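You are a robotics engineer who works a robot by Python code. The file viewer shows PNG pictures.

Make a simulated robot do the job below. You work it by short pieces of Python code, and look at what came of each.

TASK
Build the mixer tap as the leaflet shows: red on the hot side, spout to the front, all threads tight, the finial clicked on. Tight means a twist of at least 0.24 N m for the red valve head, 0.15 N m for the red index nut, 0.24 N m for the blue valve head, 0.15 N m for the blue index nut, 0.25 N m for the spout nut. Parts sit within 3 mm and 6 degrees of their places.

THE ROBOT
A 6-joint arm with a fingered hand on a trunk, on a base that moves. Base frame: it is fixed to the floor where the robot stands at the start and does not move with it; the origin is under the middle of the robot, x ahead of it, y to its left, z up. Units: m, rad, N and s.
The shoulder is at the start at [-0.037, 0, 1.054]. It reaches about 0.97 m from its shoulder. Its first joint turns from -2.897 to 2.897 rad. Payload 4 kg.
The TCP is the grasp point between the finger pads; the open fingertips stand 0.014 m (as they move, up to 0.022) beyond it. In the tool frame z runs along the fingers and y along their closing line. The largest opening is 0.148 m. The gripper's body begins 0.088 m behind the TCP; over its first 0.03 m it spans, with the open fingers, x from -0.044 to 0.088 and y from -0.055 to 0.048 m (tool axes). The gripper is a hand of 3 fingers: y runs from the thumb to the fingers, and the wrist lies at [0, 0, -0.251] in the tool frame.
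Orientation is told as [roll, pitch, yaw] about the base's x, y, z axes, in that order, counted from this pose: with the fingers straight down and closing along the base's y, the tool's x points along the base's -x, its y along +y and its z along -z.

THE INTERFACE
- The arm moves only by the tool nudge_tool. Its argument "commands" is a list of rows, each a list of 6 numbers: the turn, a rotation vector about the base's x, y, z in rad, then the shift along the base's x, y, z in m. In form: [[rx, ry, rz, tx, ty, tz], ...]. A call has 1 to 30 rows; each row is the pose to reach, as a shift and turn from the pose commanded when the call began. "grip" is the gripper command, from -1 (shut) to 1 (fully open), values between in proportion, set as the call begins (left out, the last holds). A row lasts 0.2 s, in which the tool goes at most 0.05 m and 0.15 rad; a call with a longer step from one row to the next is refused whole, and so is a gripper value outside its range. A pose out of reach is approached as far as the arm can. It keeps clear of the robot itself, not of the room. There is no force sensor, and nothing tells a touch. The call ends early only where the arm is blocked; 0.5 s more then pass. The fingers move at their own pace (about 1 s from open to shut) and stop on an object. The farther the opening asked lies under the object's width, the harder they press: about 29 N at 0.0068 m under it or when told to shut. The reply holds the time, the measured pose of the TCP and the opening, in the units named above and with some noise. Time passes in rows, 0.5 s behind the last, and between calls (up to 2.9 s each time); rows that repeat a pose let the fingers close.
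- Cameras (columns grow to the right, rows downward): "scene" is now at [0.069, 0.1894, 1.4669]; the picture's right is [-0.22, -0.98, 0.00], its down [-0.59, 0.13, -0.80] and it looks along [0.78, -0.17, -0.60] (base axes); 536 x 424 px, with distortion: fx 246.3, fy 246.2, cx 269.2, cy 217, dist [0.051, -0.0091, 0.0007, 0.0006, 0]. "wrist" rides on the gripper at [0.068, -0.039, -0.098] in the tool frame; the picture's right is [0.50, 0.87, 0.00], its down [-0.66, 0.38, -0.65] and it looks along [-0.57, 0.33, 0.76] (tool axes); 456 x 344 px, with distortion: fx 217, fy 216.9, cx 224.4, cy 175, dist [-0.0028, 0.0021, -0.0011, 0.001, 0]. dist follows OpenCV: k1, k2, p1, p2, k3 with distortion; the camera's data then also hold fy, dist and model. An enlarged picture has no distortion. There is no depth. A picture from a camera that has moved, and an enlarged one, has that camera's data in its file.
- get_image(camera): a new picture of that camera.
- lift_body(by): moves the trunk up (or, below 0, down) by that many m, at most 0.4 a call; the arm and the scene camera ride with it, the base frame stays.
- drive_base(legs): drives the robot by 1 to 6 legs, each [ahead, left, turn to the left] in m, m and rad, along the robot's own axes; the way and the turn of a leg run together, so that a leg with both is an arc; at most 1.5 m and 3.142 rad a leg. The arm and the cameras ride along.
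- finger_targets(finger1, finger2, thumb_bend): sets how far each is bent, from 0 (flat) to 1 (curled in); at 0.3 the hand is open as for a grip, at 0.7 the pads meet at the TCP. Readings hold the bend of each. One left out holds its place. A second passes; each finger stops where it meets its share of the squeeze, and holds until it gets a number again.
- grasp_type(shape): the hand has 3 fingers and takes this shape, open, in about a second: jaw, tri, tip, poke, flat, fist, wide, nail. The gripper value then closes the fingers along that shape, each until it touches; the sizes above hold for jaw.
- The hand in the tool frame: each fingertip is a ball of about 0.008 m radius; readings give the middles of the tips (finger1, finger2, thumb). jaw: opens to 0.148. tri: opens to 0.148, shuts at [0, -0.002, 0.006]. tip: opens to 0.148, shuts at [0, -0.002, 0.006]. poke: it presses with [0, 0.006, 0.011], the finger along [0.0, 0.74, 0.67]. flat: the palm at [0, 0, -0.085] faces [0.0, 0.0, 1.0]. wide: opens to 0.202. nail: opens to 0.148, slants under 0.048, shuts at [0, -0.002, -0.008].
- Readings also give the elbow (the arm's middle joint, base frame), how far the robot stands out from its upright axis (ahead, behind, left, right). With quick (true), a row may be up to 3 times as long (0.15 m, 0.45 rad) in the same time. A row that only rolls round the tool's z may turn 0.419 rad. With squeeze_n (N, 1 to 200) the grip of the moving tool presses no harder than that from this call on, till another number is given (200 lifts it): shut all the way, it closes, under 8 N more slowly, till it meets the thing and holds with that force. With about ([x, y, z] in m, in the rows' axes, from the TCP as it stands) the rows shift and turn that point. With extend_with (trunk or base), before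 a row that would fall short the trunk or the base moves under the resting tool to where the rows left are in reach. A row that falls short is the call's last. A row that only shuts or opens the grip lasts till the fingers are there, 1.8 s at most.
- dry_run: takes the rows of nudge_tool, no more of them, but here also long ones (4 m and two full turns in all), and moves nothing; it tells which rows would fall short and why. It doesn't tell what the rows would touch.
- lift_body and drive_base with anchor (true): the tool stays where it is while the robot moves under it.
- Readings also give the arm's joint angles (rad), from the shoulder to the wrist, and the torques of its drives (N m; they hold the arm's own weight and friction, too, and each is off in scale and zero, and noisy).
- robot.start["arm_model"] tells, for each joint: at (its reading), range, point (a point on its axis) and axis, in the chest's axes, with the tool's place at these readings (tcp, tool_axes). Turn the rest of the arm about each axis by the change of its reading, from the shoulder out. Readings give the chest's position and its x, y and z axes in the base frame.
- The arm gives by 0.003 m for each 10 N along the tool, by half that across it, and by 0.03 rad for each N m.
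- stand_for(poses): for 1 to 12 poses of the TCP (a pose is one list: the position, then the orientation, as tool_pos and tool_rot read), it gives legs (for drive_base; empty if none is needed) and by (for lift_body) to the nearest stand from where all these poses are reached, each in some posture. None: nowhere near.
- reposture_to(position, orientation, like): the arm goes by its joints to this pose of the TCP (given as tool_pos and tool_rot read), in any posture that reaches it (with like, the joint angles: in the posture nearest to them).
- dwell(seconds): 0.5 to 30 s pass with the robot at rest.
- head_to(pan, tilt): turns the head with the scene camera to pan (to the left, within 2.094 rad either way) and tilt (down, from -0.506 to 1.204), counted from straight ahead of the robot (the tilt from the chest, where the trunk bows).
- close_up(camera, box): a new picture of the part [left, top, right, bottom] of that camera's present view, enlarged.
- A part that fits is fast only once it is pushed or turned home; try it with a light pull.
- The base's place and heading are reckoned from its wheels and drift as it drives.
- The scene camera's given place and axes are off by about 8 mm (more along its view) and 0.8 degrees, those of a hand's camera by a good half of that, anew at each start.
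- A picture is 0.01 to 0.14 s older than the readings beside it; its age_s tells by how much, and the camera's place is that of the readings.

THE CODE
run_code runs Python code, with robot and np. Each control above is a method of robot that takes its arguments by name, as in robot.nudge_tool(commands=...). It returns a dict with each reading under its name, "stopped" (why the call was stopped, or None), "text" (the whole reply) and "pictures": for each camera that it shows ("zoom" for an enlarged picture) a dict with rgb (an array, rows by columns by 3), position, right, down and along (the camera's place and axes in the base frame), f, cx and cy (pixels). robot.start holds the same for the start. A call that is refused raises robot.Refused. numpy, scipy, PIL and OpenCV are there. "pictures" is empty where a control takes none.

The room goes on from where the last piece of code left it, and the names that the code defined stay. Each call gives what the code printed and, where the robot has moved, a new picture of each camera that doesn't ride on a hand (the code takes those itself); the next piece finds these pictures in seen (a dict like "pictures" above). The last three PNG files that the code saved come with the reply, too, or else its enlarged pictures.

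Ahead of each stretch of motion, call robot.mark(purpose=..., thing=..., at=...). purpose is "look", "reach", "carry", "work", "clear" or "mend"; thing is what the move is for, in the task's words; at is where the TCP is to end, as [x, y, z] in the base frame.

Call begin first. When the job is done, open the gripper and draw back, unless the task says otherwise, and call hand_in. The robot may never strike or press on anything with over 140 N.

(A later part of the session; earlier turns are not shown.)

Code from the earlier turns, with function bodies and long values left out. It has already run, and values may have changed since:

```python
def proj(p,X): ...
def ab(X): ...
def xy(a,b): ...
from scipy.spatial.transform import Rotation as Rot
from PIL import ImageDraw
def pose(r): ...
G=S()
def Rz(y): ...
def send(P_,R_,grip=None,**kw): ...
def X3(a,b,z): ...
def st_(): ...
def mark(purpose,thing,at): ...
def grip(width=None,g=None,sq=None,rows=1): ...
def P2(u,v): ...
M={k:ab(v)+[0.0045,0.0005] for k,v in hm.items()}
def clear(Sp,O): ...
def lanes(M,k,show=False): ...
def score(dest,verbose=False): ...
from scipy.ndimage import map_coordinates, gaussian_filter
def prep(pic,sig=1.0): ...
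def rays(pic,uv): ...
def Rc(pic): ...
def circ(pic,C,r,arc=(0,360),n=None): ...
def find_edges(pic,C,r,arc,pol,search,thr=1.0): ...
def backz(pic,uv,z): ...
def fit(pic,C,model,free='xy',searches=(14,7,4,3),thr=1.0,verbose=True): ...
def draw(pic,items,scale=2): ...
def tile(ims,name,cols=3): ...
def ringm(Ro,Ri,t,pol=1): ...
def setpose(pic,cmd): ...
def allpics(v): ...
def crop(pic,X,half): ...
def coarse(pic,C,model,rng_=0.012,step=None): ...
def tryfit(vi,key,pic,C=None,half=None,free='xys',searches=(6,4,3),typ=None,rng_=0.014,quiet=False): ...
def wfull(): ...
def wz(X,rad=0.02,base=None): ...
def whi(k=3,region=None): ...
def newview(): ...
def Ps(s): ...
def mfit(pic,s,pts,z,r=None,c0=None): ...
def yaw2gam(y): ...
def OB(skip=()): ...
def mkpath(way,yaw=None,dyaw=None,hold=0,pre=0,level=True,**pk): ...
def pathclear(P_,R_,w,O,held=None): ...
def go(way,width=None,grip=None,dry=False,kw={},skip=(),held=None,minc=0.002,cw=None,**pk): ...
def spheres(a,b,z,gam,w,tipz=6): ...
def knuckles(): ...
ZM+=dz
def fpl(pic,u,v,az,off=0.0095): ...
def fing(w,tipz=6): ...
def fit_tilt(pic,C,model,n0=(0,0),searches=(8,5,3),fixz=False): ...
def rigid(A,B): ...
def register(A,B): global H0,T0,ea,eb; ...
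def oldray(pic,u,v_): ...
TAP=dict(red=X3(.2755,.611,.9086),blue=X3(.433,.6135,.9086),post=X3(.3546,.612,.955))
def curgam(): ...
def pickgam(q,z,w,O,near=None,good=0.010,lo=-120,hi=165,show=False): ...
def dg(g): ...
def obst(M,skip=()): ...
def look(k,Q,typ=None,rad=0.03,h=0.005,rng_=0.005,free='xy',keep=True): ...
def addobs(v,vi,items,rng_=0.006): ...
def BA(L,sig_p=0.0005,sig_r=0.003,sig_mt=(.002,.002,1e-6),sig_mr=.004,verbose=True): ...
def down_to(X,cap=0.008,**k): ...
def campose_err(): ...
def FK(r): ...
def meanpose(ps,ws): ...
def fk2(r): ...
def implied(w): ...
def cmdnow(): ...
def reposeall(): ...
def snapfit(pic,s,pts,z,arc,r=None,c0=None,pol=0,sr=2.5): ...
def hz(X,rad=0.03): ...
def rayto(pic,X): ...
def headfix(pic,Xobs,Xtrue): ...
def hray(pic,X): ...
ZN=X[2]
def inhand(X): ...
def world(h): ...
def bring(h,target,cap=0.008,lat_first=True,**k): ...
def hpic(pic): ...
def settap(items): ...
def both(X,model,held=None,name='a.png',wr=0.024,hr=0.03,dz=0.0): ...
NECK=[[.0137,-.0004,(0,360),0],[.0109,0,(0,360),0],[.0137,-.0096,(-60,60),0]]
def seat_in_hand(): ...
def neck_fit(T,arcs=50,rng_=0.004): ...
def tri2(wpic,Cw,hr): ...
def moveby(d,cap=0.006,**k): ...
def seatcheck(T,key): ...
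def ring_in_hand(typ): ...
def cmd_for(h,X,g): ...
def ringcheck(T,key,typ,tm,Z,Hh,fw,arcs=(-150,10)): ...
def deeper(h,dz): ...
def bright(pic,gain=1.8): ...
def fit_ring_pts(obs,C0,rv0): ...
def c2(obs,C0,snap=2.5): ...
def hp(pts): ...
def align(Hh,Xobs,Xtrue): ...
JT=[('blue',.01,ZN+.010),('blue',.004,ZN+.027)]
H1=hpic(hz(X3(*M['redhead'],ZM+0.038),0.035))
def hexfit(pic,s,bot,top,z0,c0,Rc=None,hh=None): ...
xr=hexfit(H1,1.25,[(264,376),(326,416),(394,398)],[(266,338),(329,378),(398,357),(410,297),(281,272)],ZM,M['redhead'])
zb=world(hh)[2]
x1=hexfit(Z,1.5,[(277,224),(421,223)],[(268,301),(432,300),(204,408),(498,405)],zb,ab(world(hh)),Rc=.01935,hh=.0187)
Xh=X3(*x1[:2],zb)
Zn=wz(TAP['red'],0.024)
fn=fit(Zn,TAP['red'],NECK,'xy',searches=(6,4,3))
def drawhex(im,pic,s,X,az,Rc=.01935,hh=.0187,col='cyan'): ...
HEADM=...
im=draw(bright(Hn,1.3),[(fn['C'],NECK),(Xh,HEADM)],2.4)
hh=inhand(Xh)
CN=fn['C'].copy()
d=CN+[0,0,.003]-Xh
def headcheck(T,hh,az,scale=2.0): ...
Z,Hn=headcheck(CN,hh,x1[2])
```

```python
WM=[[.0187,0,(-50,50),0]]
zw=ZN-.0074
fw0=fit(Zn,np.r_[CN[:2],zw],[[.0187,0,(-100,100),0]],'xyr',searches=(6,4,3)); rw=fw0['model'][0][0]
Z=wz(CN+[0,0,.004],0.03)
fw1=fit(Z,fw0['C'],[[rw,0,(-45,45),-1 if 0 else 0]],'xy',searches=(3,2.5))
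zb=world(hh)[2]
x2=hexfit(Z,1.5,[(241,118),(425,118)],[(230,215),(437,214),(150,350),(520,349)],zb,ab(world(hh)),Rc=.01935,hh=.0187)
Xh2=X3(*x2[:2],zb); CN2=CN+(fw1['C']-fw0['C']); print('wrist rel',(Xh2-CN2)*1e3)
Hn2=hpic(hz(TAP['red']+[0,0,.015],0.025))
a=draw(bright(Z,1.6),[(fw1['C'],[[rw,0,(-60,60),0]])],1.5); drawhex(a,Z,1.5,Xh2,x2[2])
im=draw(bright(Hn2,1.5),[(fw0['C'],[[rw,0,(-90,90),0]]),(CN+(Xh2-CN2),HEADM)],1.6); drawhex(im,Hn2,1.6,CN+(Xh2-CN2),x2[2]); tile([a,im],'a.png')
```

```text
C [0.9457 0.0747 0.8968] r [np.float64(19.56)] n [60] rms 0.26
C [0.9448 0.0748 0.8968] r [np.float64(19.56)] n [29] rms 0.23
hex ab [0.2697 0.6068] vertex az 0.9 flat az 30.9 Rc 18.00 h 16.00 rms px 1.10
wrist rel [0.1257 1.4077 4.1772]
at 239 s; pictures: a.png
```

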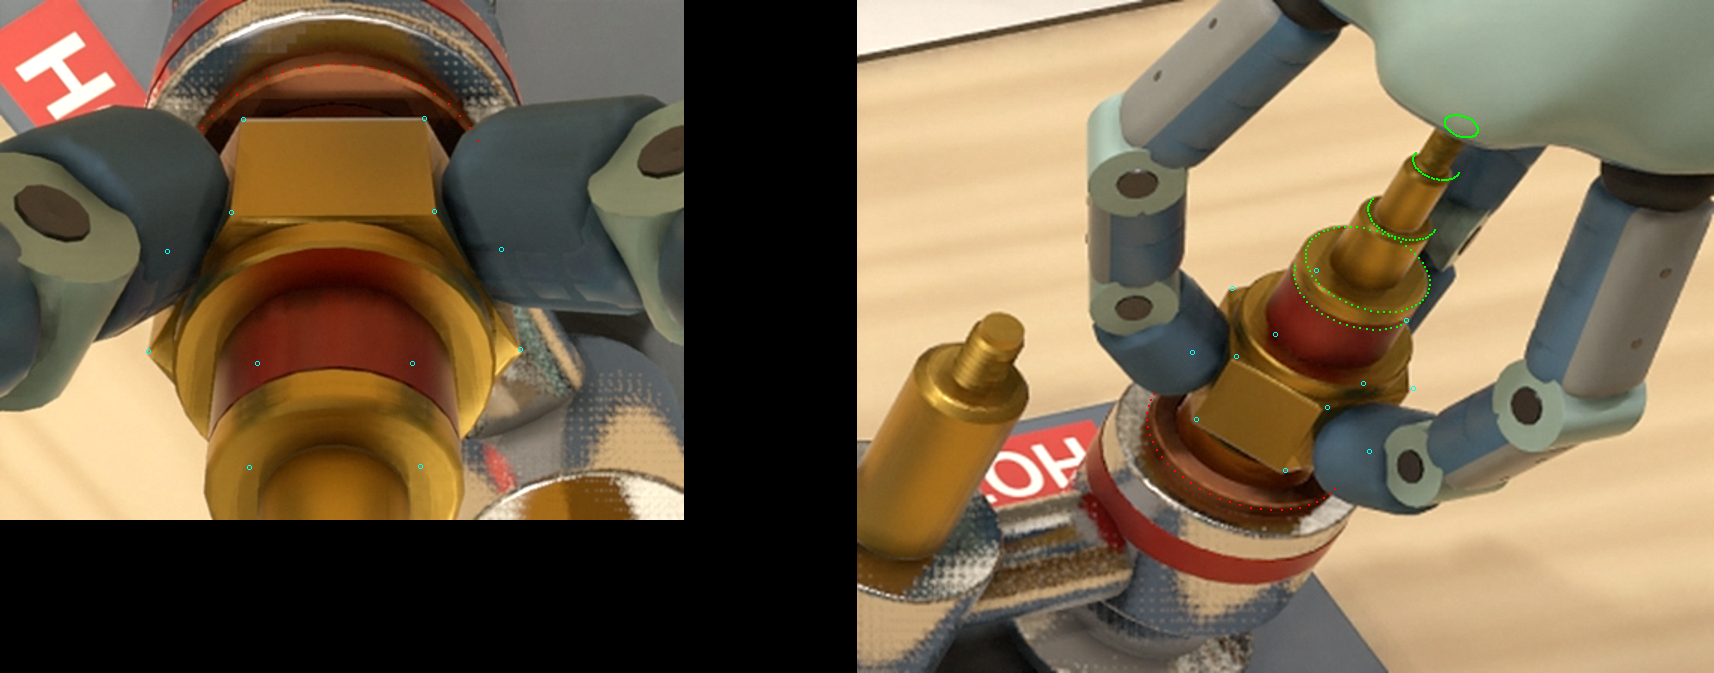

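```python
d=np.array([0,-0.001,-0.0055])
r=go([(G.cp+d*[1,1,.3],0.003),(G.cp+d,0.003)],vend=.002,vstart=.003,blend=.001,minc=-1)
st_()
Z,Hn=headcheck(CN,hh,x1[2])
```

```text
rows 2 clear 0.8 mm ('tapred', 1) 
t 239.8 ab [0.2707 0.6068] z 0.92 err mm [ 0.8272 -1.7745  1.0222] rot err [-0.0019  0.0046  0.0072] w 0.0307 bend [0.63, 0.62, 0.62] q [0.681, 0.942, 0.0, 1.129, 0.068, 0.997, -2.817] tq [2.22, -22.1, -0.06, -6.72, -0.05, 0.23, -0.08]
head-neck mm [-0.1276 -0.1384 -0.71  ]
at 240 s; pictures: scene, a.png
```

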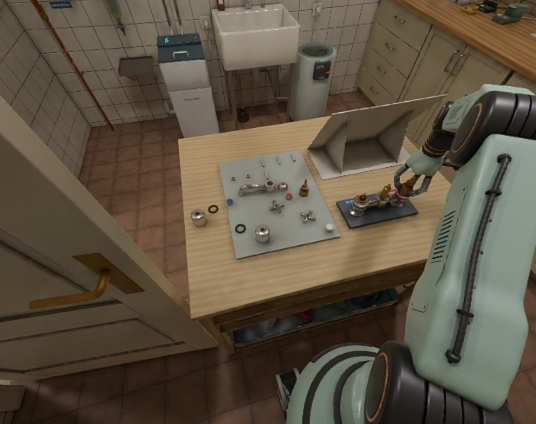

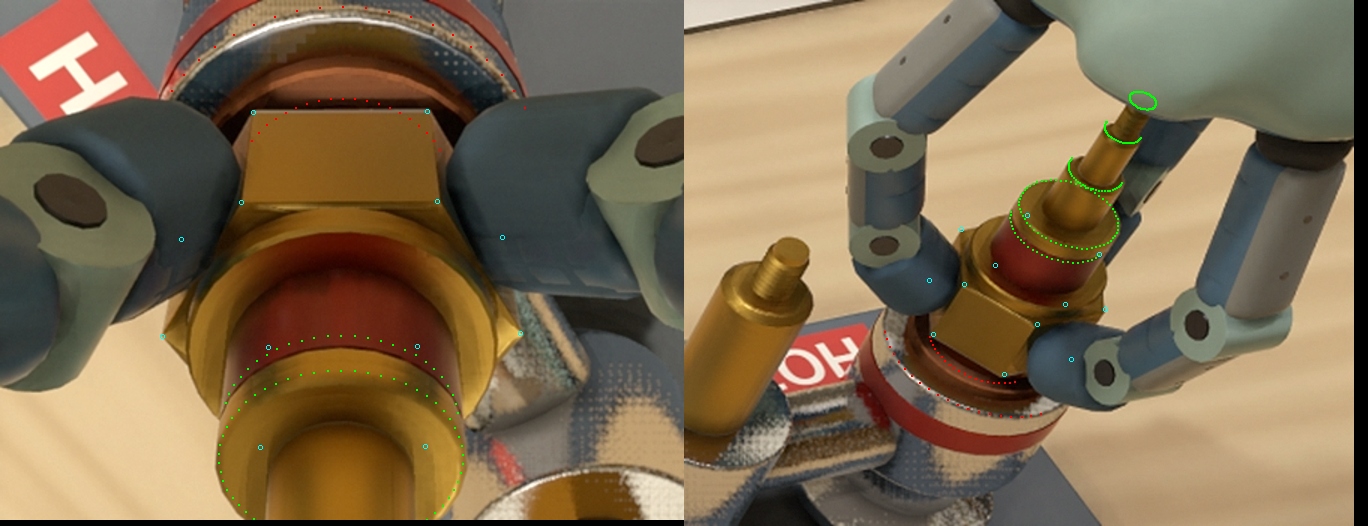

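```python
print({k:v for k,v in G.last.items() if k not in('pictures','text')})
def turn(deg,dz=0,ax=None,step=0.14,lead=None,grip_=None,**kw):
    """turn about a vertical axis through ax (commanded frame); dz spread over the turn (lead: extra dz in the first row)"""
    n=max(1,int(np.ceil(abs(np.radians(deg))/step))); ax=G.cp.copy() if ax is None else np.array(ax)
    P_=[];R_=[]
    for i in range(1,n+1):
        t=i/n; Rm=Rz(np.radians(deg)*t); p=ax+Rm@(G.cp-ax); p[2]=G.cp[2]+dz*t+(lead or 0)*min(1,i/2); P_.append(p); R_.append(Rm@G.cR)
    return send(P_,R_,grip_,**kw)
def tipz(T,z0,rad=0.02):
    Hn=hpic(hz(np.r_[T[:2],z0],rad)); return Hn
AX=G.cp+G.cR@np.r_[hh[:2]*0.7,0]; print(hh*1e3)
Hs0=hpic(hz(CN+[0,0,.03],0.035))
mark('work','red valve head',G.cp+[0,0,-.007])
r=turn(-90,dz=-0.0008,ax=AX,lead=-0.0012); st_()
Hs1=hpic(hz(CN+[0,0,.03],0.035))
tile([draw(bright(Hs0,1.3),[(CN+[0,0,-.001],HEADM)],1.25),draw(bright(Hs1,1.3),[(CN+[0,0,-.001],HEADM)],1.25)],'a.png')
```

```text
{'stopped': None, 'clock': 239.8, 'tool_pos': [0.9451, 0.0758, 0.92], 'tool_rot': [-0.003, -0.004, -2.105], 'width': 0.0307, 'shape': 'jaw', 'bend': [0.63, 0.62, 0.62], 'fingertips': [[0.018, 0.0111, 0.0052], [-0.0192, 0.0119, 0.0046], [0.0009, -0.021, 0.0053]], 'joint angles': [0.681, 0.942, 0.0, 1.129, 0.068, 0.997, -2.817], 'joint torques': [2.22, -22.1, -0.06, -6.72, -0.05, 0.23, -0.08], 'elbow': [1.2512, 0.0122, 1.3249], "joints allow a turn about the tool's z of": [5.76, -0.175], 'trunk travel left (down, up)': [-0.306, 0.011], 'robot x, y, heading': [1.574, -0.0392, -2.633], 'stands out': [0.552, 0.26, 0.349, 0.504], 'chest position': [1.6117, -0.0211, 1.1617], 'chest axes': [[-0.872, -0.4814, -0.0884], [0.4833, -0.8755, 0.0], [-0.0773, -0.0427, 0.9961]], 'head pan, tilt': [-0.25, 0.949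]}
[-0.9243  0.6591 17.2155]
t 242.5 ab [0.271  0.6067] z 0.9189 err mm [ 0.073  -1.3443  1.9222] rot err [ 0.0026  0.0043 -0.0002] w 0.0309 bend [0.63, 0.63, 0.62] q [0.679, 0.942, 0.0, 1.134, 0.065, 0.995, -1.236] tq [0.96, -20.11, 0.25, -5.91, 0.13, -0.45, 0.03]
at 242 s; pictures: scene, a.png
```

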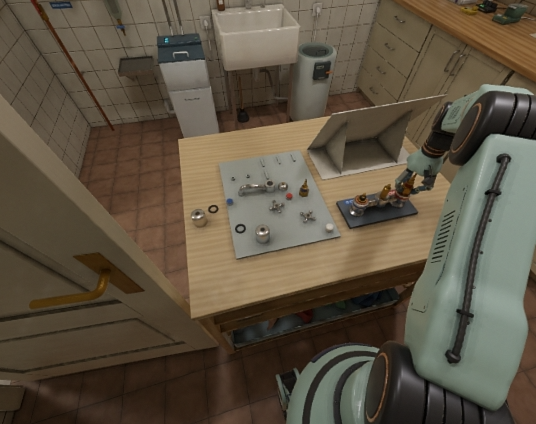

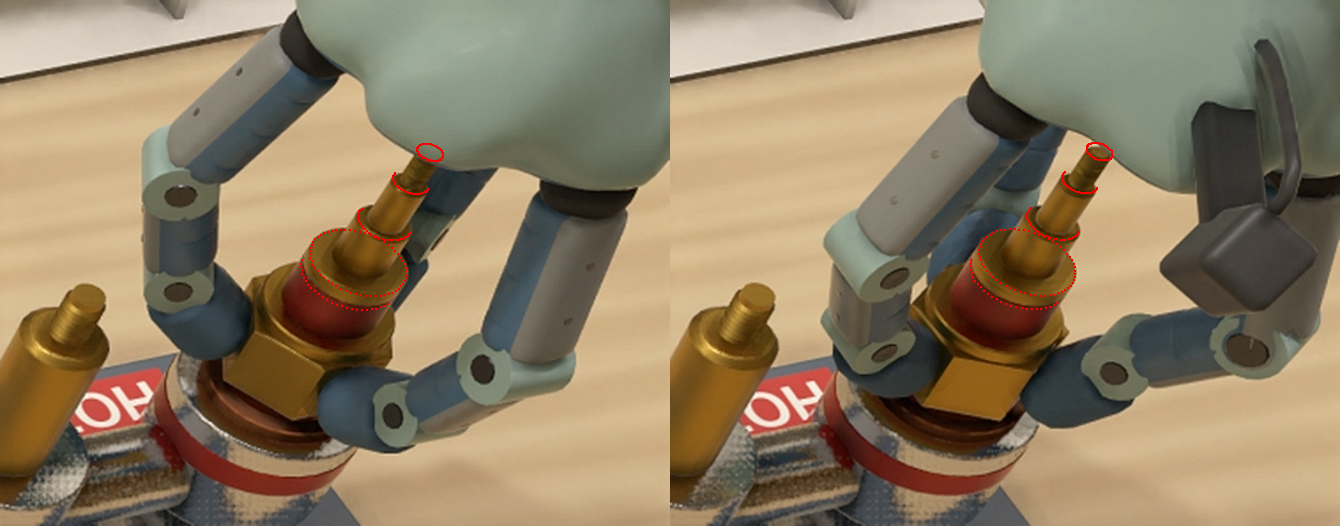

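```python
def bandz(pic,C,z0,r=.0114,arc=(-35,35),span=.004):
    rgb=np.asarray(pic['rgb']).astype(float); zs=z0+np.arange(-span,span,.0001); prof=[]
    for z in zs:
        uv=proj(pic,circ(pic,np.r_[C[:2],z],r,arc,n=25)[0])
        c=np.array([map_coordinates(rgb[...,k],[uv[:,1],uv[:,0]],order=1) for k in range(3)]).mean(1); prof.append(c)
    prof=np.array(prof); 
    s=prof[:,1]/(prof[:,0]+1) if COL=='red' else -(prof[:,2]/(prof[:,0]+prof[:,2]+1))
    s=gaussian_filter(s,2); g=np.gradient(s); i=g.argmax(); w=np.clip(g[max(0,i-6):i+7],0,None)**2
    return float((zs[max(0,i-6):i+7]*w).sum()/w.sum())
COL='red'
for Hx in (Hs0,Hs1,hpic(hz(CN+[0,0,.03],0.02))): print((bandz(Hx,CN,ZN+.034)-ZN)*1e3, Hx['position'])
print('on mat',(bandz(H1,X3(*xr[:2],ZM),ZM+.035)-ZM)*1e3)
```

```text
33.82695288324733 [ 1.627  -0.2299  1.545 ]
33.45892647417548 [ 1.6279 -0.23    1.5449]
33.456811387523324 [ 1.6279 -0.23    1.5449]
on mat 35.015702430975296
at 242 s; pictures: 775_zoom.png
```

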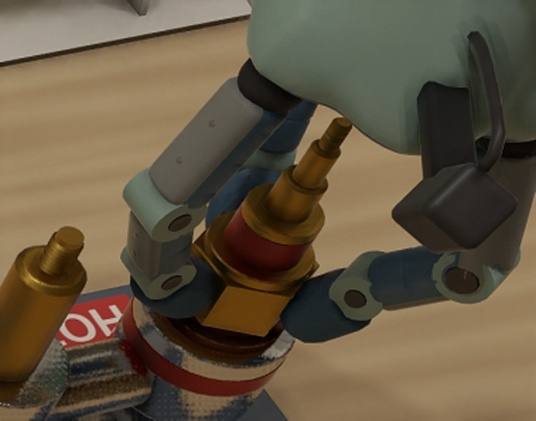

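```python
LOG=[]
def scr(deg,dz,C,rad=0.03,**k):
    r=turn(-deg,dz=dz,ax=AX,**k); Hx=hpic(hz(C+[0,0,.028],rad)); zb=(bandz(Hx,C,ZN+.031,span=.006)-ZN-.035)*1e3
    p,R=pose(r); e=Rot.from_matrix(R@G.cR.T).as_rotvec()
    print('gam %.0f q7 %.3f bottom %.2f tcp z %.4f zerr %.1f tq2 %.1f tq7 %.2f yawerr %.4f w %.4f'%(curgam(),r['joint angles'][6],zb,p[2],(p[2]-G.cp[2])*1e3,r['joint torques'][1],r['joint torques'][6],e[2],r['width']))
    LOG.append((curgam(),zb,r['joint torques'][6])); return Hx
Ha_=scr(120,-0.0005,CN)
Hb_=scr(112,-0.0005,CN)
tile([draw(bright(Ha_,1.3),[(CN+[0,0,-.001],HEADM)],1.25),draw(bright(Hb_,1.3),[(CN+[0,0,-.001],HEADM)],1.25)],'a.png')
```

```text
gam -60 q7 0.860 bottom -2.00 tcp z 0.9184 zerr 1.9 tq2 -21.2 tq7 -0.02 yawerr -0.0008 w 0.0311
gam -172 q7 2.812 bottom -2.60 tcp z 0.9185 zerr 2.5 tq2 -20.5 tq7 0.04 yawerr -0.0021 w 0.0315
at 249 s; pictures: scene, a.png
```

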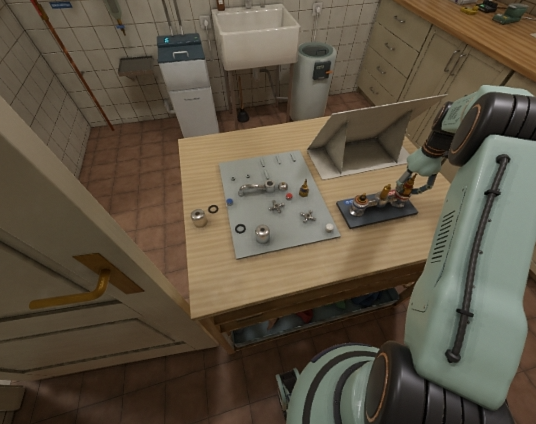

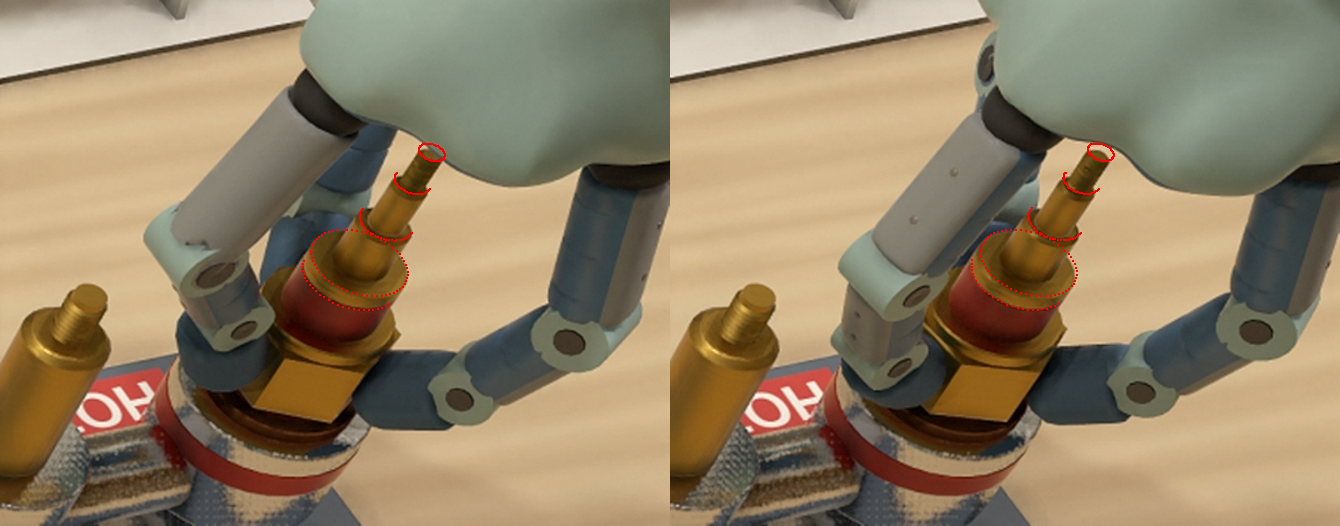

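```python
def roll(deg,dz=0,step=0.36,pre=0,grip_=None,ax=None,ramp=True,**kw):
    """quick roll about the vertical; falls back to small steps if refused"""
    a=np.radians(deg); n=max(1,int(np.ceil(abs(a)/step)))
    wts=np.ones(n+ (1 if ramp and n>3 else 0))
    if len(wts)>n: wts[0]=wts[-1]=0.5
    ts=np.cumsum(wts)/wts.sum(); ax=G.cp.copy() if ax is None else np.array(ax)
    P_=[G.cp]*pre; R_=[G.cR]*pre
    for t in ts:
        Rm=Rz(a*t); p=ax+Rm@(G.cp-ax); p[2]=G.cp[2]+dz*t; P_.append(p); R_.append(Rm@G.cR)
    return send(P_,R_,grip_,**kw)
mark('work','red valve head',G.cp)
r=grip(width=0.046); st_()
try:
    r=roll(300,dz=0.0003,ax=AX)
except robot.Refused as e:
    print('refused',e); r=roll(300)
st_()
Z=wz(CN+[0,0,.01],0.035); Hx=hpic(hz(CN+[0,0,.028],0.035)); print((bandz(Hx,CN,ZN+.031,span=.006)-ZN-.035)*1e3)
tile([draw(bright(Z,1.3),[(CN+[0,0,-.0026],HEADM)],1.5),draw(bright(Hx,1.3),[(CN+[0,0,-.0026],HEADM)],1.25)],'a.png')
```

```text
t 250.3 ab [0.2701 0.6067] z 0.9159 err mm [ 0.9018 -1.0684 -0.0778] rot err [ 0.0008  0.0021 -0.0011] w 0.0466 bend [0.57, 0.57, 0.58] q [0.681, 0.951, 0.0, 1.122, 0.068, 0.997, 2.81] tq [1.63, -22.72, 0.49, -6.5, 0.04, -0.05, -0.07]
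t 254.0 ab [0.2694 0.6069] z 0.917 err mm [ 0.0259 -0.5401  0.7222] rot err [-0.0034 -0.0038  0.0031] w 0.0463 bend [0.57, 0.57, 0.58] q [0.682, 0.951, 0.0, 1.122, 0.072, 1.002, -2.435] tq [1.77, -22.15, 0.15, -6.66, 0.02, 0.05, 0.06]
-2.475903661076723
at 254 s; pictures: scene, a.png
```

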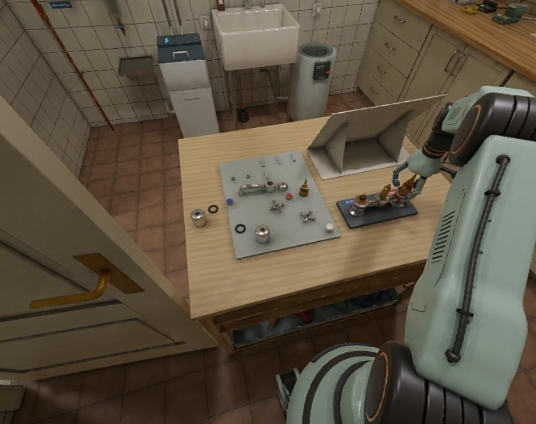

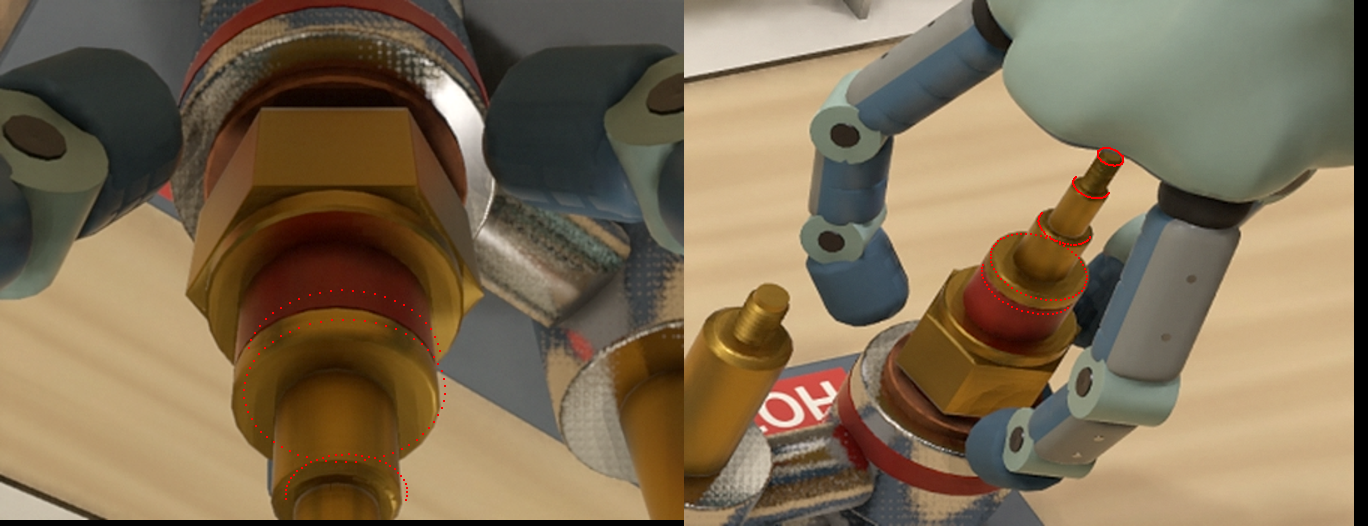

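```python
def rep(C,rad=0.03):
    r=G.last; Hx=hpic(hz(C+[0,0,.028],rad)); zb=(bandz(Hx,C,ZN+.031,span=.006)-ZN-.035)*1e3
    p,R=pose(r); e=Rot.from_matrix(R@G.cR.T).as_rotvec()
    print('gam %.0f q7 %.3f bottom %.2f tcp z %.4f zerr %.1f tq2 %.1f tq7 %.2f yawerr %.4f w %.4f'%(curgam(),r['joint angles'][6],zb,p[2],(p[2]-G.cp[2])*1e3,r['joint torques'][1],r['joint torques'][6],e[2],r['width']))
    return Hx
r=grip(g=-1,sq=14); Ha_=rep(CN)
r=roll(-300,dz=-0.0013,ax=AX,step=0.25); Hb_=rep(CN)
Z=wz(CN+[0,0,.01],0.035)
tile([draw(bright(Z,1.3),[],1.5),draw(bright(Hb_,1.3),[(CN+[0,0,-.0026],HEADM)],1.25)],'a.png')
```

```text
gam 128 q7 -2.433 bottom -2.60 tcp z 0.9162 zerr -0.1 tq2 -24.1 tq7 -0.01 yawerr 0.0011 w 0.0294
gam -172 q7 2.806 bottom -3.70 tcp z 0.9150 zerr 0.0 tq2 -24.4 tq7 0.04 yawerr -0.0021 w 0.0303
at 261 s; pictures: scene, a.png
```

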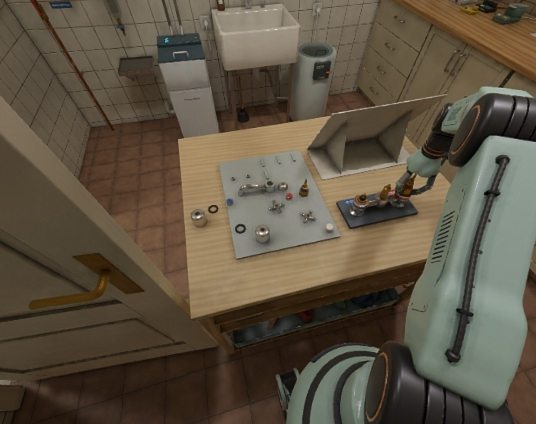

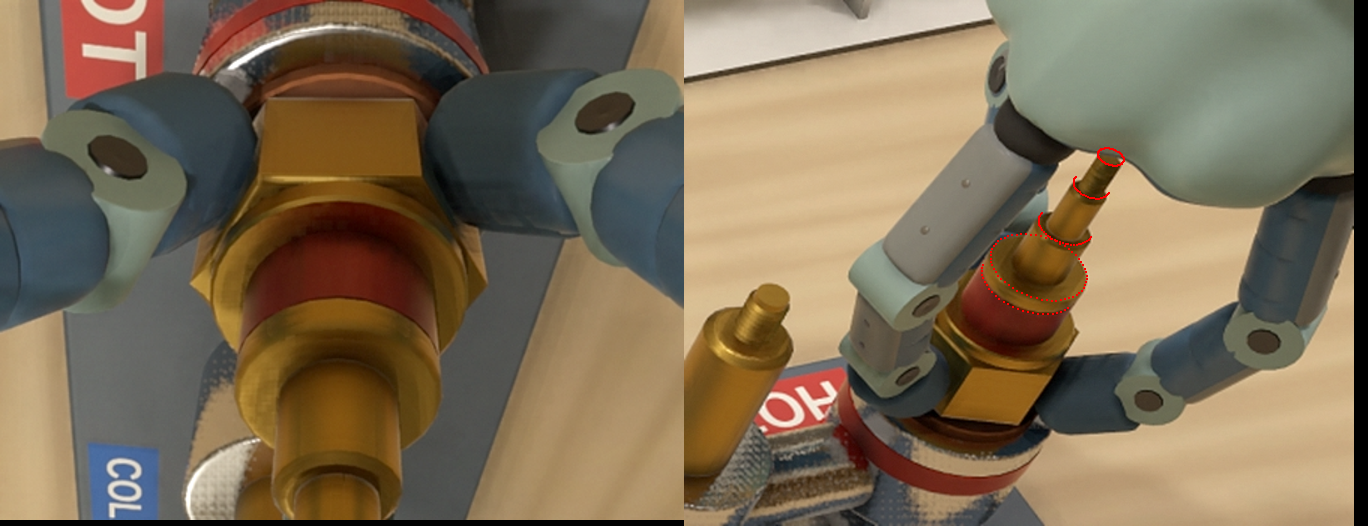

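```python
def stroke(C,deg=300,back=300,sq=14,dz=-0.00122,up=0.0013,wopen=0.046):
    grip(width=wopen); roll(back,dz=up,ax=AX); grip(g=-1,sq=sq); rep(C)
    roll(-deg,dz=dz*deg/300,ax=AX,step=0.25); return rep(C)
Hb_=stroke(CN)
Z=wz(CN+[0,0,.01],0.035)
tile([draw(bright(Z,1.3),[],1.5),draw(bright(Hb_,1.3),[(CN+[0,0,-.0026],HEADM)],1.25)],'a.png')
```

```text
gam 128 q7 -2.431 bottom -3.77 tcp z 0.9162 zerr -0.1 tq2 -23.3 tq7 -0.06 yawerr -0.0009 w 0.0298
gam -172 q7 2.806 bottom -4.97 tcp z 0.9152 zerr 0.1 tq2 -26.0 tq7 0.02 yawerr 0.0019 w 0.0298
at 272 s; pictures: scene, a.png
```

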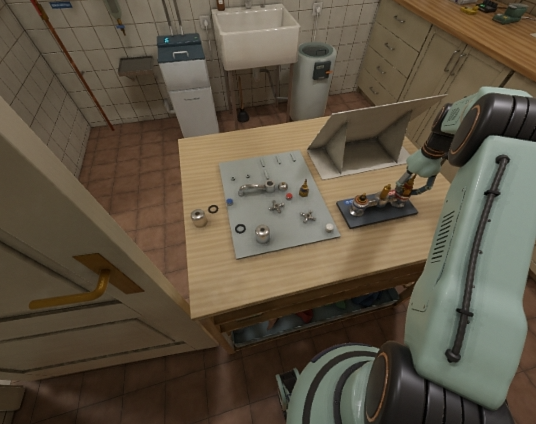

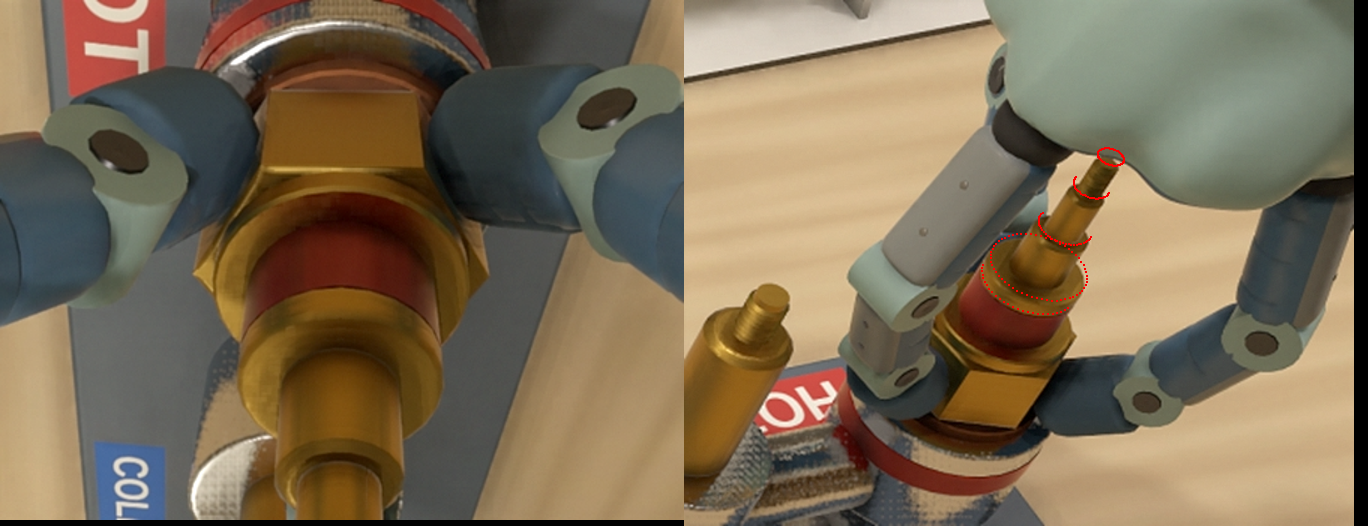

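```python
def creep(C,total=300,chunk=75,thr=0.16,pitch=0.0015,repf=None):
    done=0
    while done<total-1:
        c=min(chunk,total-done); r=roll(-c,dz=-pitch*c/360,ax=AX,step=0.22,ramp=False); done+=c
        Hx=(repf or rep)(C)
        if r['joint torques'][6]>thr or r.get('stopped'): print('twist rises after',done); break
    return Hx
grip(width=0.046); roll(300,dz=0.0012,ax=AX); grip(g=-1,sq=14); rep(CN)
Hb_=creep(CN)
Z=wz(CN+[0,0,.01],0.035)
tile([draw(bright(Z,1.3),[],1.5),draw(bright(Hb_,1.3),[],1.25)],'a.png')
```

```text
gam 128 q7 -2.426 bottom -5.17 tcp z 0.9158 zerr -0.5 tq2 -22.6 tq7 0.00 yawerr -0.0039 w 0.0296
gam 53 q7 -1.117 bottom -5.28 tcp z 0.9166 zerr 0.7 tq2 -22.6 tq7 -0.02 yawerr -0.0030 w 0.0296
gam -22 q7 0.195 bottom -4.70 tcp z 0.9151 zerr -0.5 tq2 -22.9 tq7 0.00 yawerr -0.0030 w 0.0295
gam -97 q7 1.480 bottom -5.78 tcp z 0.9148 zerr -0.5 tq2 -24.1 tq7 0.80 yawerr 0.0199 w 0.0301
twist rises after 225
at 284 s; pictures: scene, a.png
```

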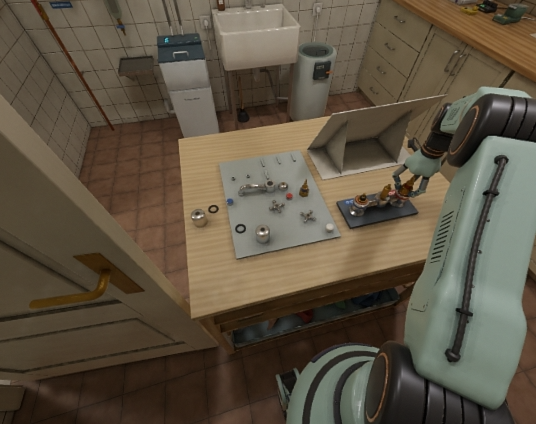

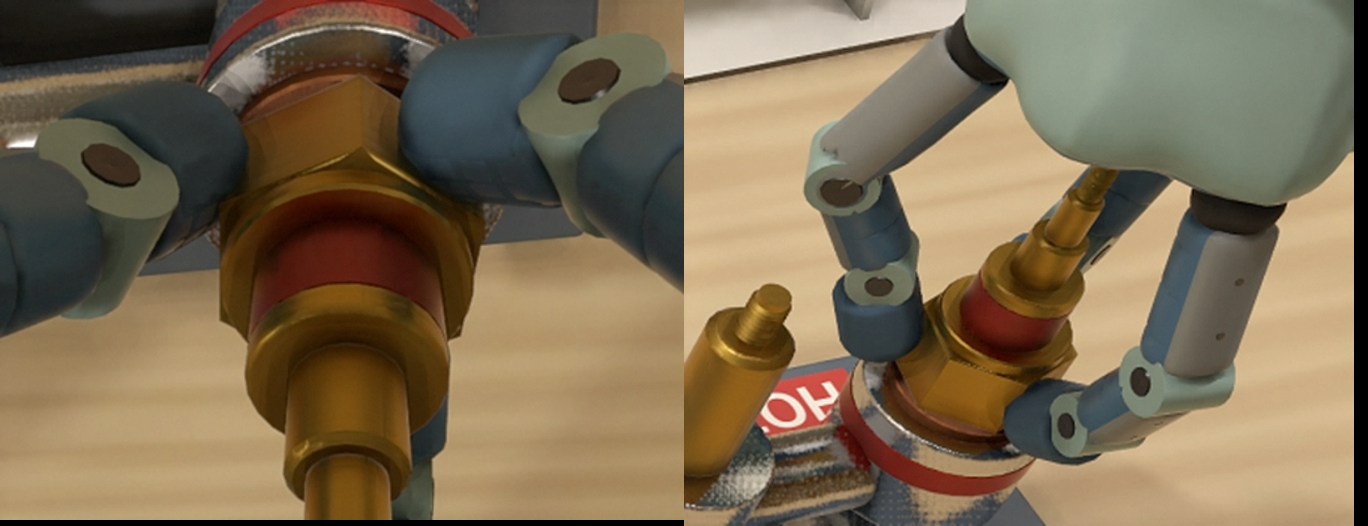

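```python
ZB=ZN-.0060
def headobs(k): return [(k,.0195,ZB+.019),(k,.012,ZB+.039),(k,.0065,ZB+.054),(k,.0045,ZB+.078)]
M['bluehead']=np.array([0.5845,0.4800])
for g in (31,91,151): print(g,[ (w,clear(spheres(*M['bluehead'],ZM+.017,g,w,8),OB(('bluehead',)))) for w in (.046,.034)])
print(G.extra)
```

```text
615595286)), ('matedge', 0.882, np.float64(0.43400000000000005), 0.004, np.float64(0.8295712615595286)), ('matedge', 0.882, np.float64(0.43700000000000006), 0.004, np.float64(0.8295712615595286)), ('matedge', 0.882, np.float64(0.44000000000000006), 0.004, np.float64(0.8295712615595286)), ('matedge', 0.882, np.float64(0.44300000000000006), 0.004, np.float64(0.8295712615595286)), ('matedge', 0.882, np.float64(0.44600000000000006), 0.004, np.float64(0.8295712615595286)), ('matedge', 0.882, np.float64(0.44900000000000007), 0.004, np.float64(0.8295712615595286)), ('matedge', 0.882, np.float64(0.45200000000000007), 0.004, np.float64(0.8295712615595286)), ('matedge', 0.882, np.float64(0.45500000000000007), 0.004, np.float64(0.8295712615595286)), ('matedge', 0.882, np.float64(0.4580000000000001), 0.004, np.float64(0.8295712615595286)), ('matedge', 0.882, np.float64(0.4610000000000001), 0.004, np.float64(0.8295712615595286)), ('matedge', 0.882, np.float64(0.4640000000000001), 0.004, np.float64(0.8295712615595286)), ('matedge', 0.882, np.float64(0.4670000000000001), 0.004, np.float64(0.8295712615595286)), ('matedge', 0.882, np.float64(0.4700000000000001), 0.004, np.float64(0.8295712615595286)), ('matedge', 0.882, np.float64(0.4730000000000001), 0.004, np.float64(0.8295712615595286)), ('matedge', 0.882, np.float64(0.4760000000000001), 0.004, np.float64(0.8295712615595286)), ('matedge', 0.882, np.float64(0.4790000000000001), 0.004, np.float64(0.8295712615595286)), ('matedge', 0.882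, np.float64(0.4820000000000001), 0.004, np.float64(0.8295712615595286)), ('matedge', 0.882, np.float64(0.4850000000000001), 0.004, np.float64(0.8295712615595286)), ('matedge', 0.882, np.float64(0.4880000000000001), 0.004, np.float64(0.8295712615595286)), ('matedge', 0.882, np.float64(0.4910000000000001), 0.004, np.float64(0.8295712615595286)), ('matedge', 0.882, np.float64(0.4940000000000001), 0.004, np.float64(0.8295712615595286)), ('matedge', 0.882, np.float64(0.4970000000000001), 0.004, np.float64(0.8295712615595286)), ('matedge', 0.882, np.float64(0.5000000000000001), 0.004, np.float64(0.8295712615595286)), ('matedge', 0.882, np.float64(0.5030000000000001), 0.004, np.float64(0.8295712615595286)), ('matedge', 0.882, np.float64(0.5060000000000001), 0.004, np.float64(0.8295712615595286)), ('matedge', 0.882, np.float64(0.5090000000000001), 0.004, np.float64(0.8295712615595286)), ('matedge', 0.882, np.float64(0.5120000000000001), 0.004, np.float64(0.8295712615595286)), ('matedge', 0.882, np.float64(0.5150000000000001), 0.004, np.float64(0.8295712615595286)), ('matedge', 0.882, np.float64(0.5180000000000001), 0.004, np.float64(0.8295712615595286)), ('matedge', 0.882, np.float64(0.5210000000000001), 0.004, np.float64(0.8295712615595286)), ('matedge', 0.882, np.float64(0.5240000000000001), 0.004, np.float64(0.8295712615595286)), ('matedge', 0.882, np.float64(0.5270000000000001), 0.004, np.float64(0.8295712615595286)), ('matedge', 0.882, np.float64(0.5300000000000001), 0.004, np.float64(0.8295712615595286)), ('matedge', 0.882, np.float64(0.5330000000000001), 0.004, np.float64(0.8295712615595286)), ('matedge', 0.882, np.float64(0.5360000000000001), 0.004, np.float64(0.8295712615595286)), ('matedge', 0.882, np.float64(0.5390000000000001), 0.004, np.float64(0.8295712615595286)),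 ('matedge', 0.882, np.float64(0.5420000000000001), 0.004, np.float64(0.8295712615595286)), ('matedge', 0.882, np.float64(0.5450000000000002), 0.004, np.float64(0.8295712615595286)), ('matedge', 0.882, np.float64(0.5480000000000002), 0.004, np.float64(0.8295712615595286)), ('matedge', 0.882, np.float64(0.5510000000000002), 0.004, np.float64(0.8295712615595286)), ('matedge', 0.882, np.float64(0.5540000000000002), 0.004, np.float64(0.8295712615595286)), ('matedge', 0.882, np.float64(0.5570000000000002), 0.004, np.float64(0.8295712615595286)), ('matedge', 0.882, np.float64(0.5600000000000002), 0.004, np.float64(0.8295712615595286)), ('matedge', 0.882, np.float64(0.5630000000000002), 0.004, np.float64(0.8295712615595286)), ('matedge', 0.882, np.float64(0.5660000000000002), 0.004, np.float64(0.8295712615595286)), ('matedge', 0.882, np.float64(0.5690000000000002), 0.004, np.float64(0.8295712615595286)), ('matedge', 0.882, np.float64(0.5720000000000002), 0.004, np.float64(0.8295712615595286)), ('matedge', 0.882, np.float64(0.5750000000000002), 0.004, np.float64(0.8295712615595286)), ('matedge', 0.882, np.float64(0.5780000000000002), 0.004, np.float64(0.8295712615595286)), ('matedge', 0.882, np.float64(0.5810000000000002), 0.004, np.float64(0.8295712615595286)), ('matedge', 0.882, np.float64(0.5840000000000002), 0.004, np.float64(0.8295712615595286)), ('matedge', 0.882, np.float64(0.5870000000000002), 0.004, np.float64(0.8295712615595286)), ('matedge', 0.882, np.float64(0.5900000000000002), 0.004, np.float64(0.8295712615595286)), ('matedge', 0.882, np.float64(0.5930000000000002), 0.004, np.float64(0.8295712615595286)), ('matedge', 0.882, np.float64(0.5960000000000002), 0.004, np.float64(0.8295712615595286)), ('matedge', 0.882, np.float64(0.5990000000000002), 0.004, np.float64(0.8295712615595286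)), ('matedge', 0.882, np.float64(0.6020000000000002), 0.004, np.float64(0.8295712615595286)), ('matedge', 0.882, np.float64(0.6050000000000002), 0.004, np.float64(0.8295712615595286)), ('matedge', 0.882, np.float64(0.6080000000000002), 0.004, np.float64(0.8295712615595286)), ('matedge', 0.882, np.float64(0.6110000000000002), 0.004, np.float64(0.8295712615595286)), ('matedge', 0.882, np.float64(0.6140000000000002), 0.004, np.float64(0.8295712615595286)), ('matedge', 0.882, np.float64(0.6170000000000002), 0.004, np.float64(0.8295712615595286)), ('strut', 0.43, np.float64(0.35), 0.004, np.float64(0.9869230769230769)), ('strut', 0.43, np.float64(0.36), 0.004, np.float64(0.9738461538461538)), ('strut', 0.43, np.float64(0.37), 0.004, np.float64(0.9607692307692307)), ('strut', 0.43, np.float64(0.38), 0.004, np.float64(0.9476923076923076)), ('strut', 0.43, np.float64(0.39), 0.004, np.float64(0.9346153846153845)), ('strut', 0.43, np.float64(0.4), 0.004, np.float64(0.9215384615384614)), ('strut', 0.43, np.float64(0.41000000000000003), 0.004, np.float64(0.9084615384615383)), ('strut', 0.43, np.float64(0.42000000000000004), 0.004, np.float64(0.8953846153846152)), ('strut', 0.43, np.float64(0.43000000000000005), 0.004, np.float64(0.8823076923076921)), ('strut', 0.43, np.float64(0.44000000000000006), 0.004, np.float64(0.869230769230769)), ('strut', 0.43, np.float64(0.45000000000000007), 0.004, np.float64(0.856153846153846)), ('strut', 0.43, np.float64(0.4600000000000001), 0.004, np.float64(0.843076923076923)), ('strut', 0.43, np.float64(0.4700000000000001), 0.004, np.float64(0.8299999999999998)), ('tapred', np.float64(0.27131662510681365), np.float64(0.6062209514117157), 0.025, np.float64(0.8952079562987686)), ('tapred', np.float64(0.27131662510681365), np.float64(0.6062209514117157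), 0.0137, np.float64(0.9042079562987686)), ('tapblue', np.float64(0.4307494649293069), np.float64(0.6092507345945867), 0.025, np.float64(0.8952079562987686)), ('tapblue', np.float64(0.4307494649293069), np.float64(0.6092507345945867), 0.0137, np.float64(0.9042079562987686)), ('tappost', np.float64(0.3510330450180603), np.float64(0.6077358430031513), 0.02, np.float64(0.8952079562987686)), ('tappost', np.float64(0.3510330450180603), np.float64(0.6077358430031513), 0.011, np.float64(0.9402005681559795)), ('tappost', np.float64(0.3510330450180603), np.float64(0.6077358430031513), 0.0048, np.float64(0.9502005681559795)), ('tapblue', np.float64(0.4307494649293069), np.float64(0.6092507345945867), 0.01, np.float64(0.9142079562987686)), ('tapblue', np.float64(0.4307494649293069), np.float64(0.6092507345945867), 0.004, np.float64(0.9312079562987686)), ('tapred', np.float64(0.27131662510681365), np.float64(0.6062209514117157), 0.01, np.float64(0.9142079562987686)), ('tapred', np.float64(0.27131662510681365), np.float64(0.6062209514117157), 0.004, np.float64(0.9312079562987686))]
at 284 s; pictures: none, as the robot has not moved
```

```python
for g in (31,91,151): print(g,[ (w,round(clear(spheres(*M['bluehead'],ZM+.017,g,w,8),OB(('bluehead',)))[0]*1e3,1),clear(spheres(*M['bluehead'],ZM+.017,g,w,8),OB(('bluehead',)))[1]) for w in (.046,.034)])
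print(set(o[0] for o in G.extra))
```

```text
31 [(0.046, np.float64(9.6), 'spoutnut'), (0.034, np.float64(13.9), 'spoutnut')]
91 [(0.046, np.float64(7.8), 'rednut'), (0.034, np.float64(9.5), 'rednut')]
151 [(0.046, np.float64(9.6), 'spoutnut'), (0.034, np.float64(13.9), 'spoutnut')]
{'leaflet', 'matedge', 'tapblue', 'tappost', 'tapred', 'strut'}
at 284 s; pictures: none, as the robot has not moved
```

```python
mark('clear','red valve head',G.cp+[0,0,.09])
grip(width=0.048)
Hx=rep(CN)
TAPI=JT+headobs('red'); settap(JT)
Q=X3(*M['bluehead'],ZM)
mark('reach','blue valve head',Q+[0,0,.017])
r=go([(np.r_[G.cp[:2],1.015],0.025),(Q+[0,0,.175],0.045),(Q+[0,0,.085],0.02)],dyaw=dg(31),yaw_seg=[1,2],blend=0.015,skip=('bluehead',),minc=0.001)
settap(TAPI)
st_()
Z=wz(Q+[0,0,.03],0.04); Hh=hpic(hz(CN+[0,0,.02],0.03))
tile([draw(bright(Z,1.3),[(Q,HEADM)],1.5),draw(bright(Hh,1.3),[],1.25)],'a.png')
```

```text
gam -97 q7 1.497 bottom -5.57 tcp z 0.9150 zerr -0.3 tq2 -22.2 tq7 -0.01 yawerr 0.0029 w 0.0477
rows 23 clear 8.4 mm ('tapred', 0) 
t 290.1 ab [0.5844 0.4803] z 0.9138 err mm [ 0.269   0.2228 -0.7713] rot err [-0.0005  0.0009  0.0009] w 0.0474 bend [0.57, 0.57, 0.57] q [0.147, 0.902, 0.0, 1.192, 0.016, 0.956, -0.175] tq [0.5, -22.82, 0.3, -6.2, 0.01, -0.04, 0.02]
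at 290 s; pictures: scene, a.png
```

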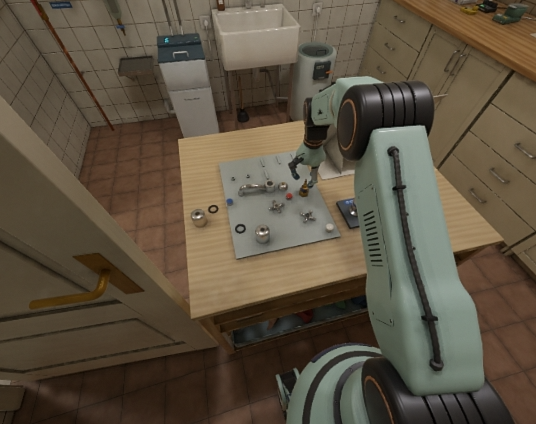

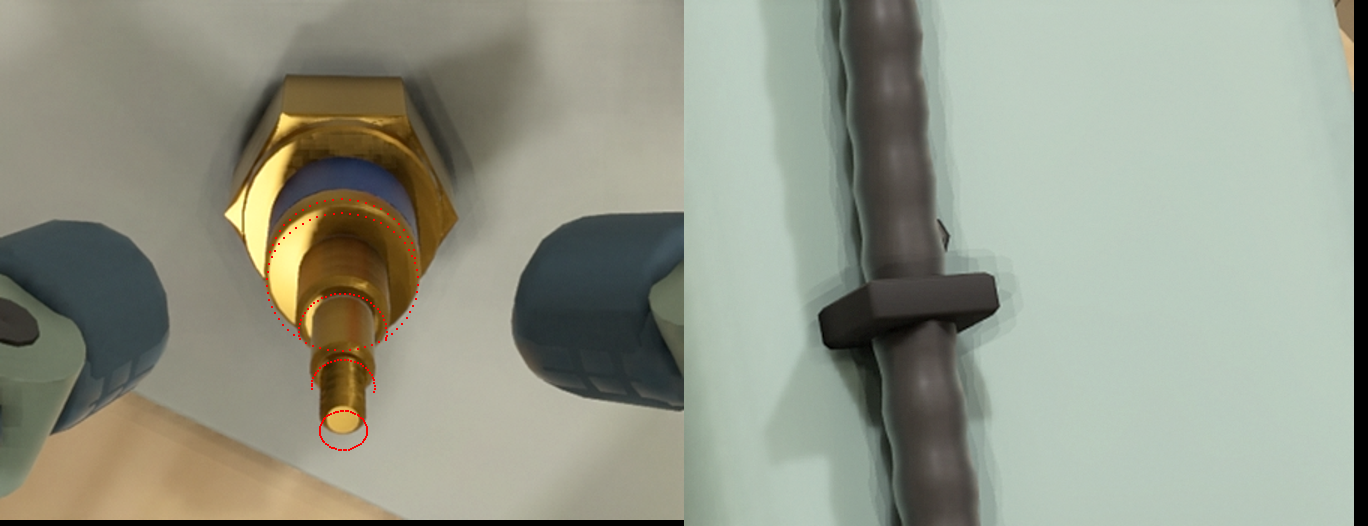

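```python
xw=hexfit(Z,1.5,[(287,75),(401,77)],[(280,114),(408,117),(224,215),(459,219)],ZM,M['bluehead'])
Qw=X3(*xw[:2],ZM); M['bluehead']=xw[:2].copy()
off=G.cp-cmdnow()[0]; print('off',off*1e3)
tg=Qw+[0,0,.017]+off*[.5,.5,0]
gq=(np.degrees(xw[2])+30)%60
r=go([(tg+[0,0,.035],0.018),(tg,0.012)],dyaw=dg(gq),yaw_seg=[0],skip=('bluehead',),vend=0.004,blend=0.01)
st_()
r=grip(g=-1,sq=25); st_()
Z=wz(Qw+[0,0,.02],0.04)
tile([draw(bright(Z,1.3),[(Qw,HEADM)],1.5)],'a.png')
```

```text
hex ab [0.5862 0.4811] vertex az 59.9 flat az 29.9 Rc 19.56 h 18.72 rms px 0.52
off [-0.1244  0.0332 -0.5664]
rows 6 clear 8.5 mm ('spoutnut', 5) 
t 291.7 ab [0.5857 0.4831] z 0.8463 err mm [ 1.5653  1.4078 -0.2713] rot err [-0.0023  0.0021  0.0051] w 0.0474 bend [0.57, 0.57, 0.57] q [0.143, 1.011, 0.0, 1.192, 0.016, 0.85, -0.157] tq [0.38, -23.29, 0.08, -5.33, 0.06, -0.03, 0.01]
t 293.2 ab [0.5856 0.4828] z 0.8463 err mm [ 1.2653  1.4078 -0.2713] rot err [-0.0023  0.0021  0.0051] w 0.0291 bend [0.62, 0.63, 0.62] q [0.143, 1.011, 0.0, 1.19, 0.016, 0.85, -0.157] tq [0.75, -23.68, 0.05, -6.53, 0.0, 0.06, -0.06]
at 293 s; pictures: scene, a.png
```

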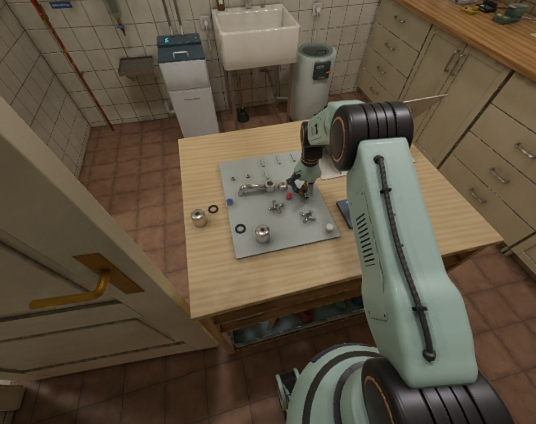

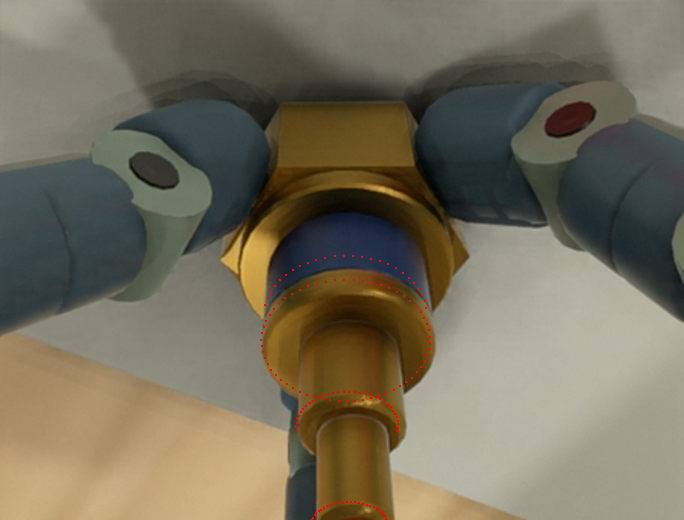

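```python
xw=hexfit(Z,1.5,[(281,102),(404,101)],[(274,168),(414,167),(220,260),(468,256)],ZM,M['bluehead'])
Qh=X3(*xw[:2],ZM); hh=inhand(Qh); print('in hand',hh*1e3)
M.pop('bluehead')
T=TAP['blue'].copy()
tg=cmd_for(hh,T+[0,0,.036],160)
mark('carry','blue valve head',cmd_for(hh,T+[0,0,-.001],160))
r=go([(G.cp+[0,0,.03],0.012),(np.r_[G.cp[:2]*0.85+tg[:2]*0.15,0.975],0.035),(tg+[0,0,.025],0.04),(tg,0.012)],dyaw=dg(160),yaw_seg=[1,2],held=(.02,.018),cw=0.033,blend=0.025)
st_()
Z=wz(T+[0,0,.02],0.04); Hh=hpic(hz(T+[0,0,.03],0.04))
tile([draw(bright(Z,1.3),[(world(hh),HEADM)],1.5),draw(bright(Hh,1.3),[],1.25)],'a.png')
```

```text
hex ab [0.5863 0.481 ] vertex az 0.9 flat az 30.9 Rc 19.41 h 19.56 rms px 0.79
in hand [ 0.4182  1.1564 17.4528]
rows 21 clear 15.0 mm ('spoutnut', 0) 
t 297.8 ab [0.4314 0.6087] z 0.9576 err mm [ 1.0295 -0.8244 -0.0607] rot err [-0.0024 -0.0034 -0.0034] w 0.0291 bend [0.62, 0.62, 0.62] q [0.461, 0.658, 0.0, 1.566, 0.056, 0.841, -2.763] tq [0.86, -20.21, 0.11, -6.12, -0.02, -0.07, 0.01]
at 298 s; pictures: scene, a.png
```

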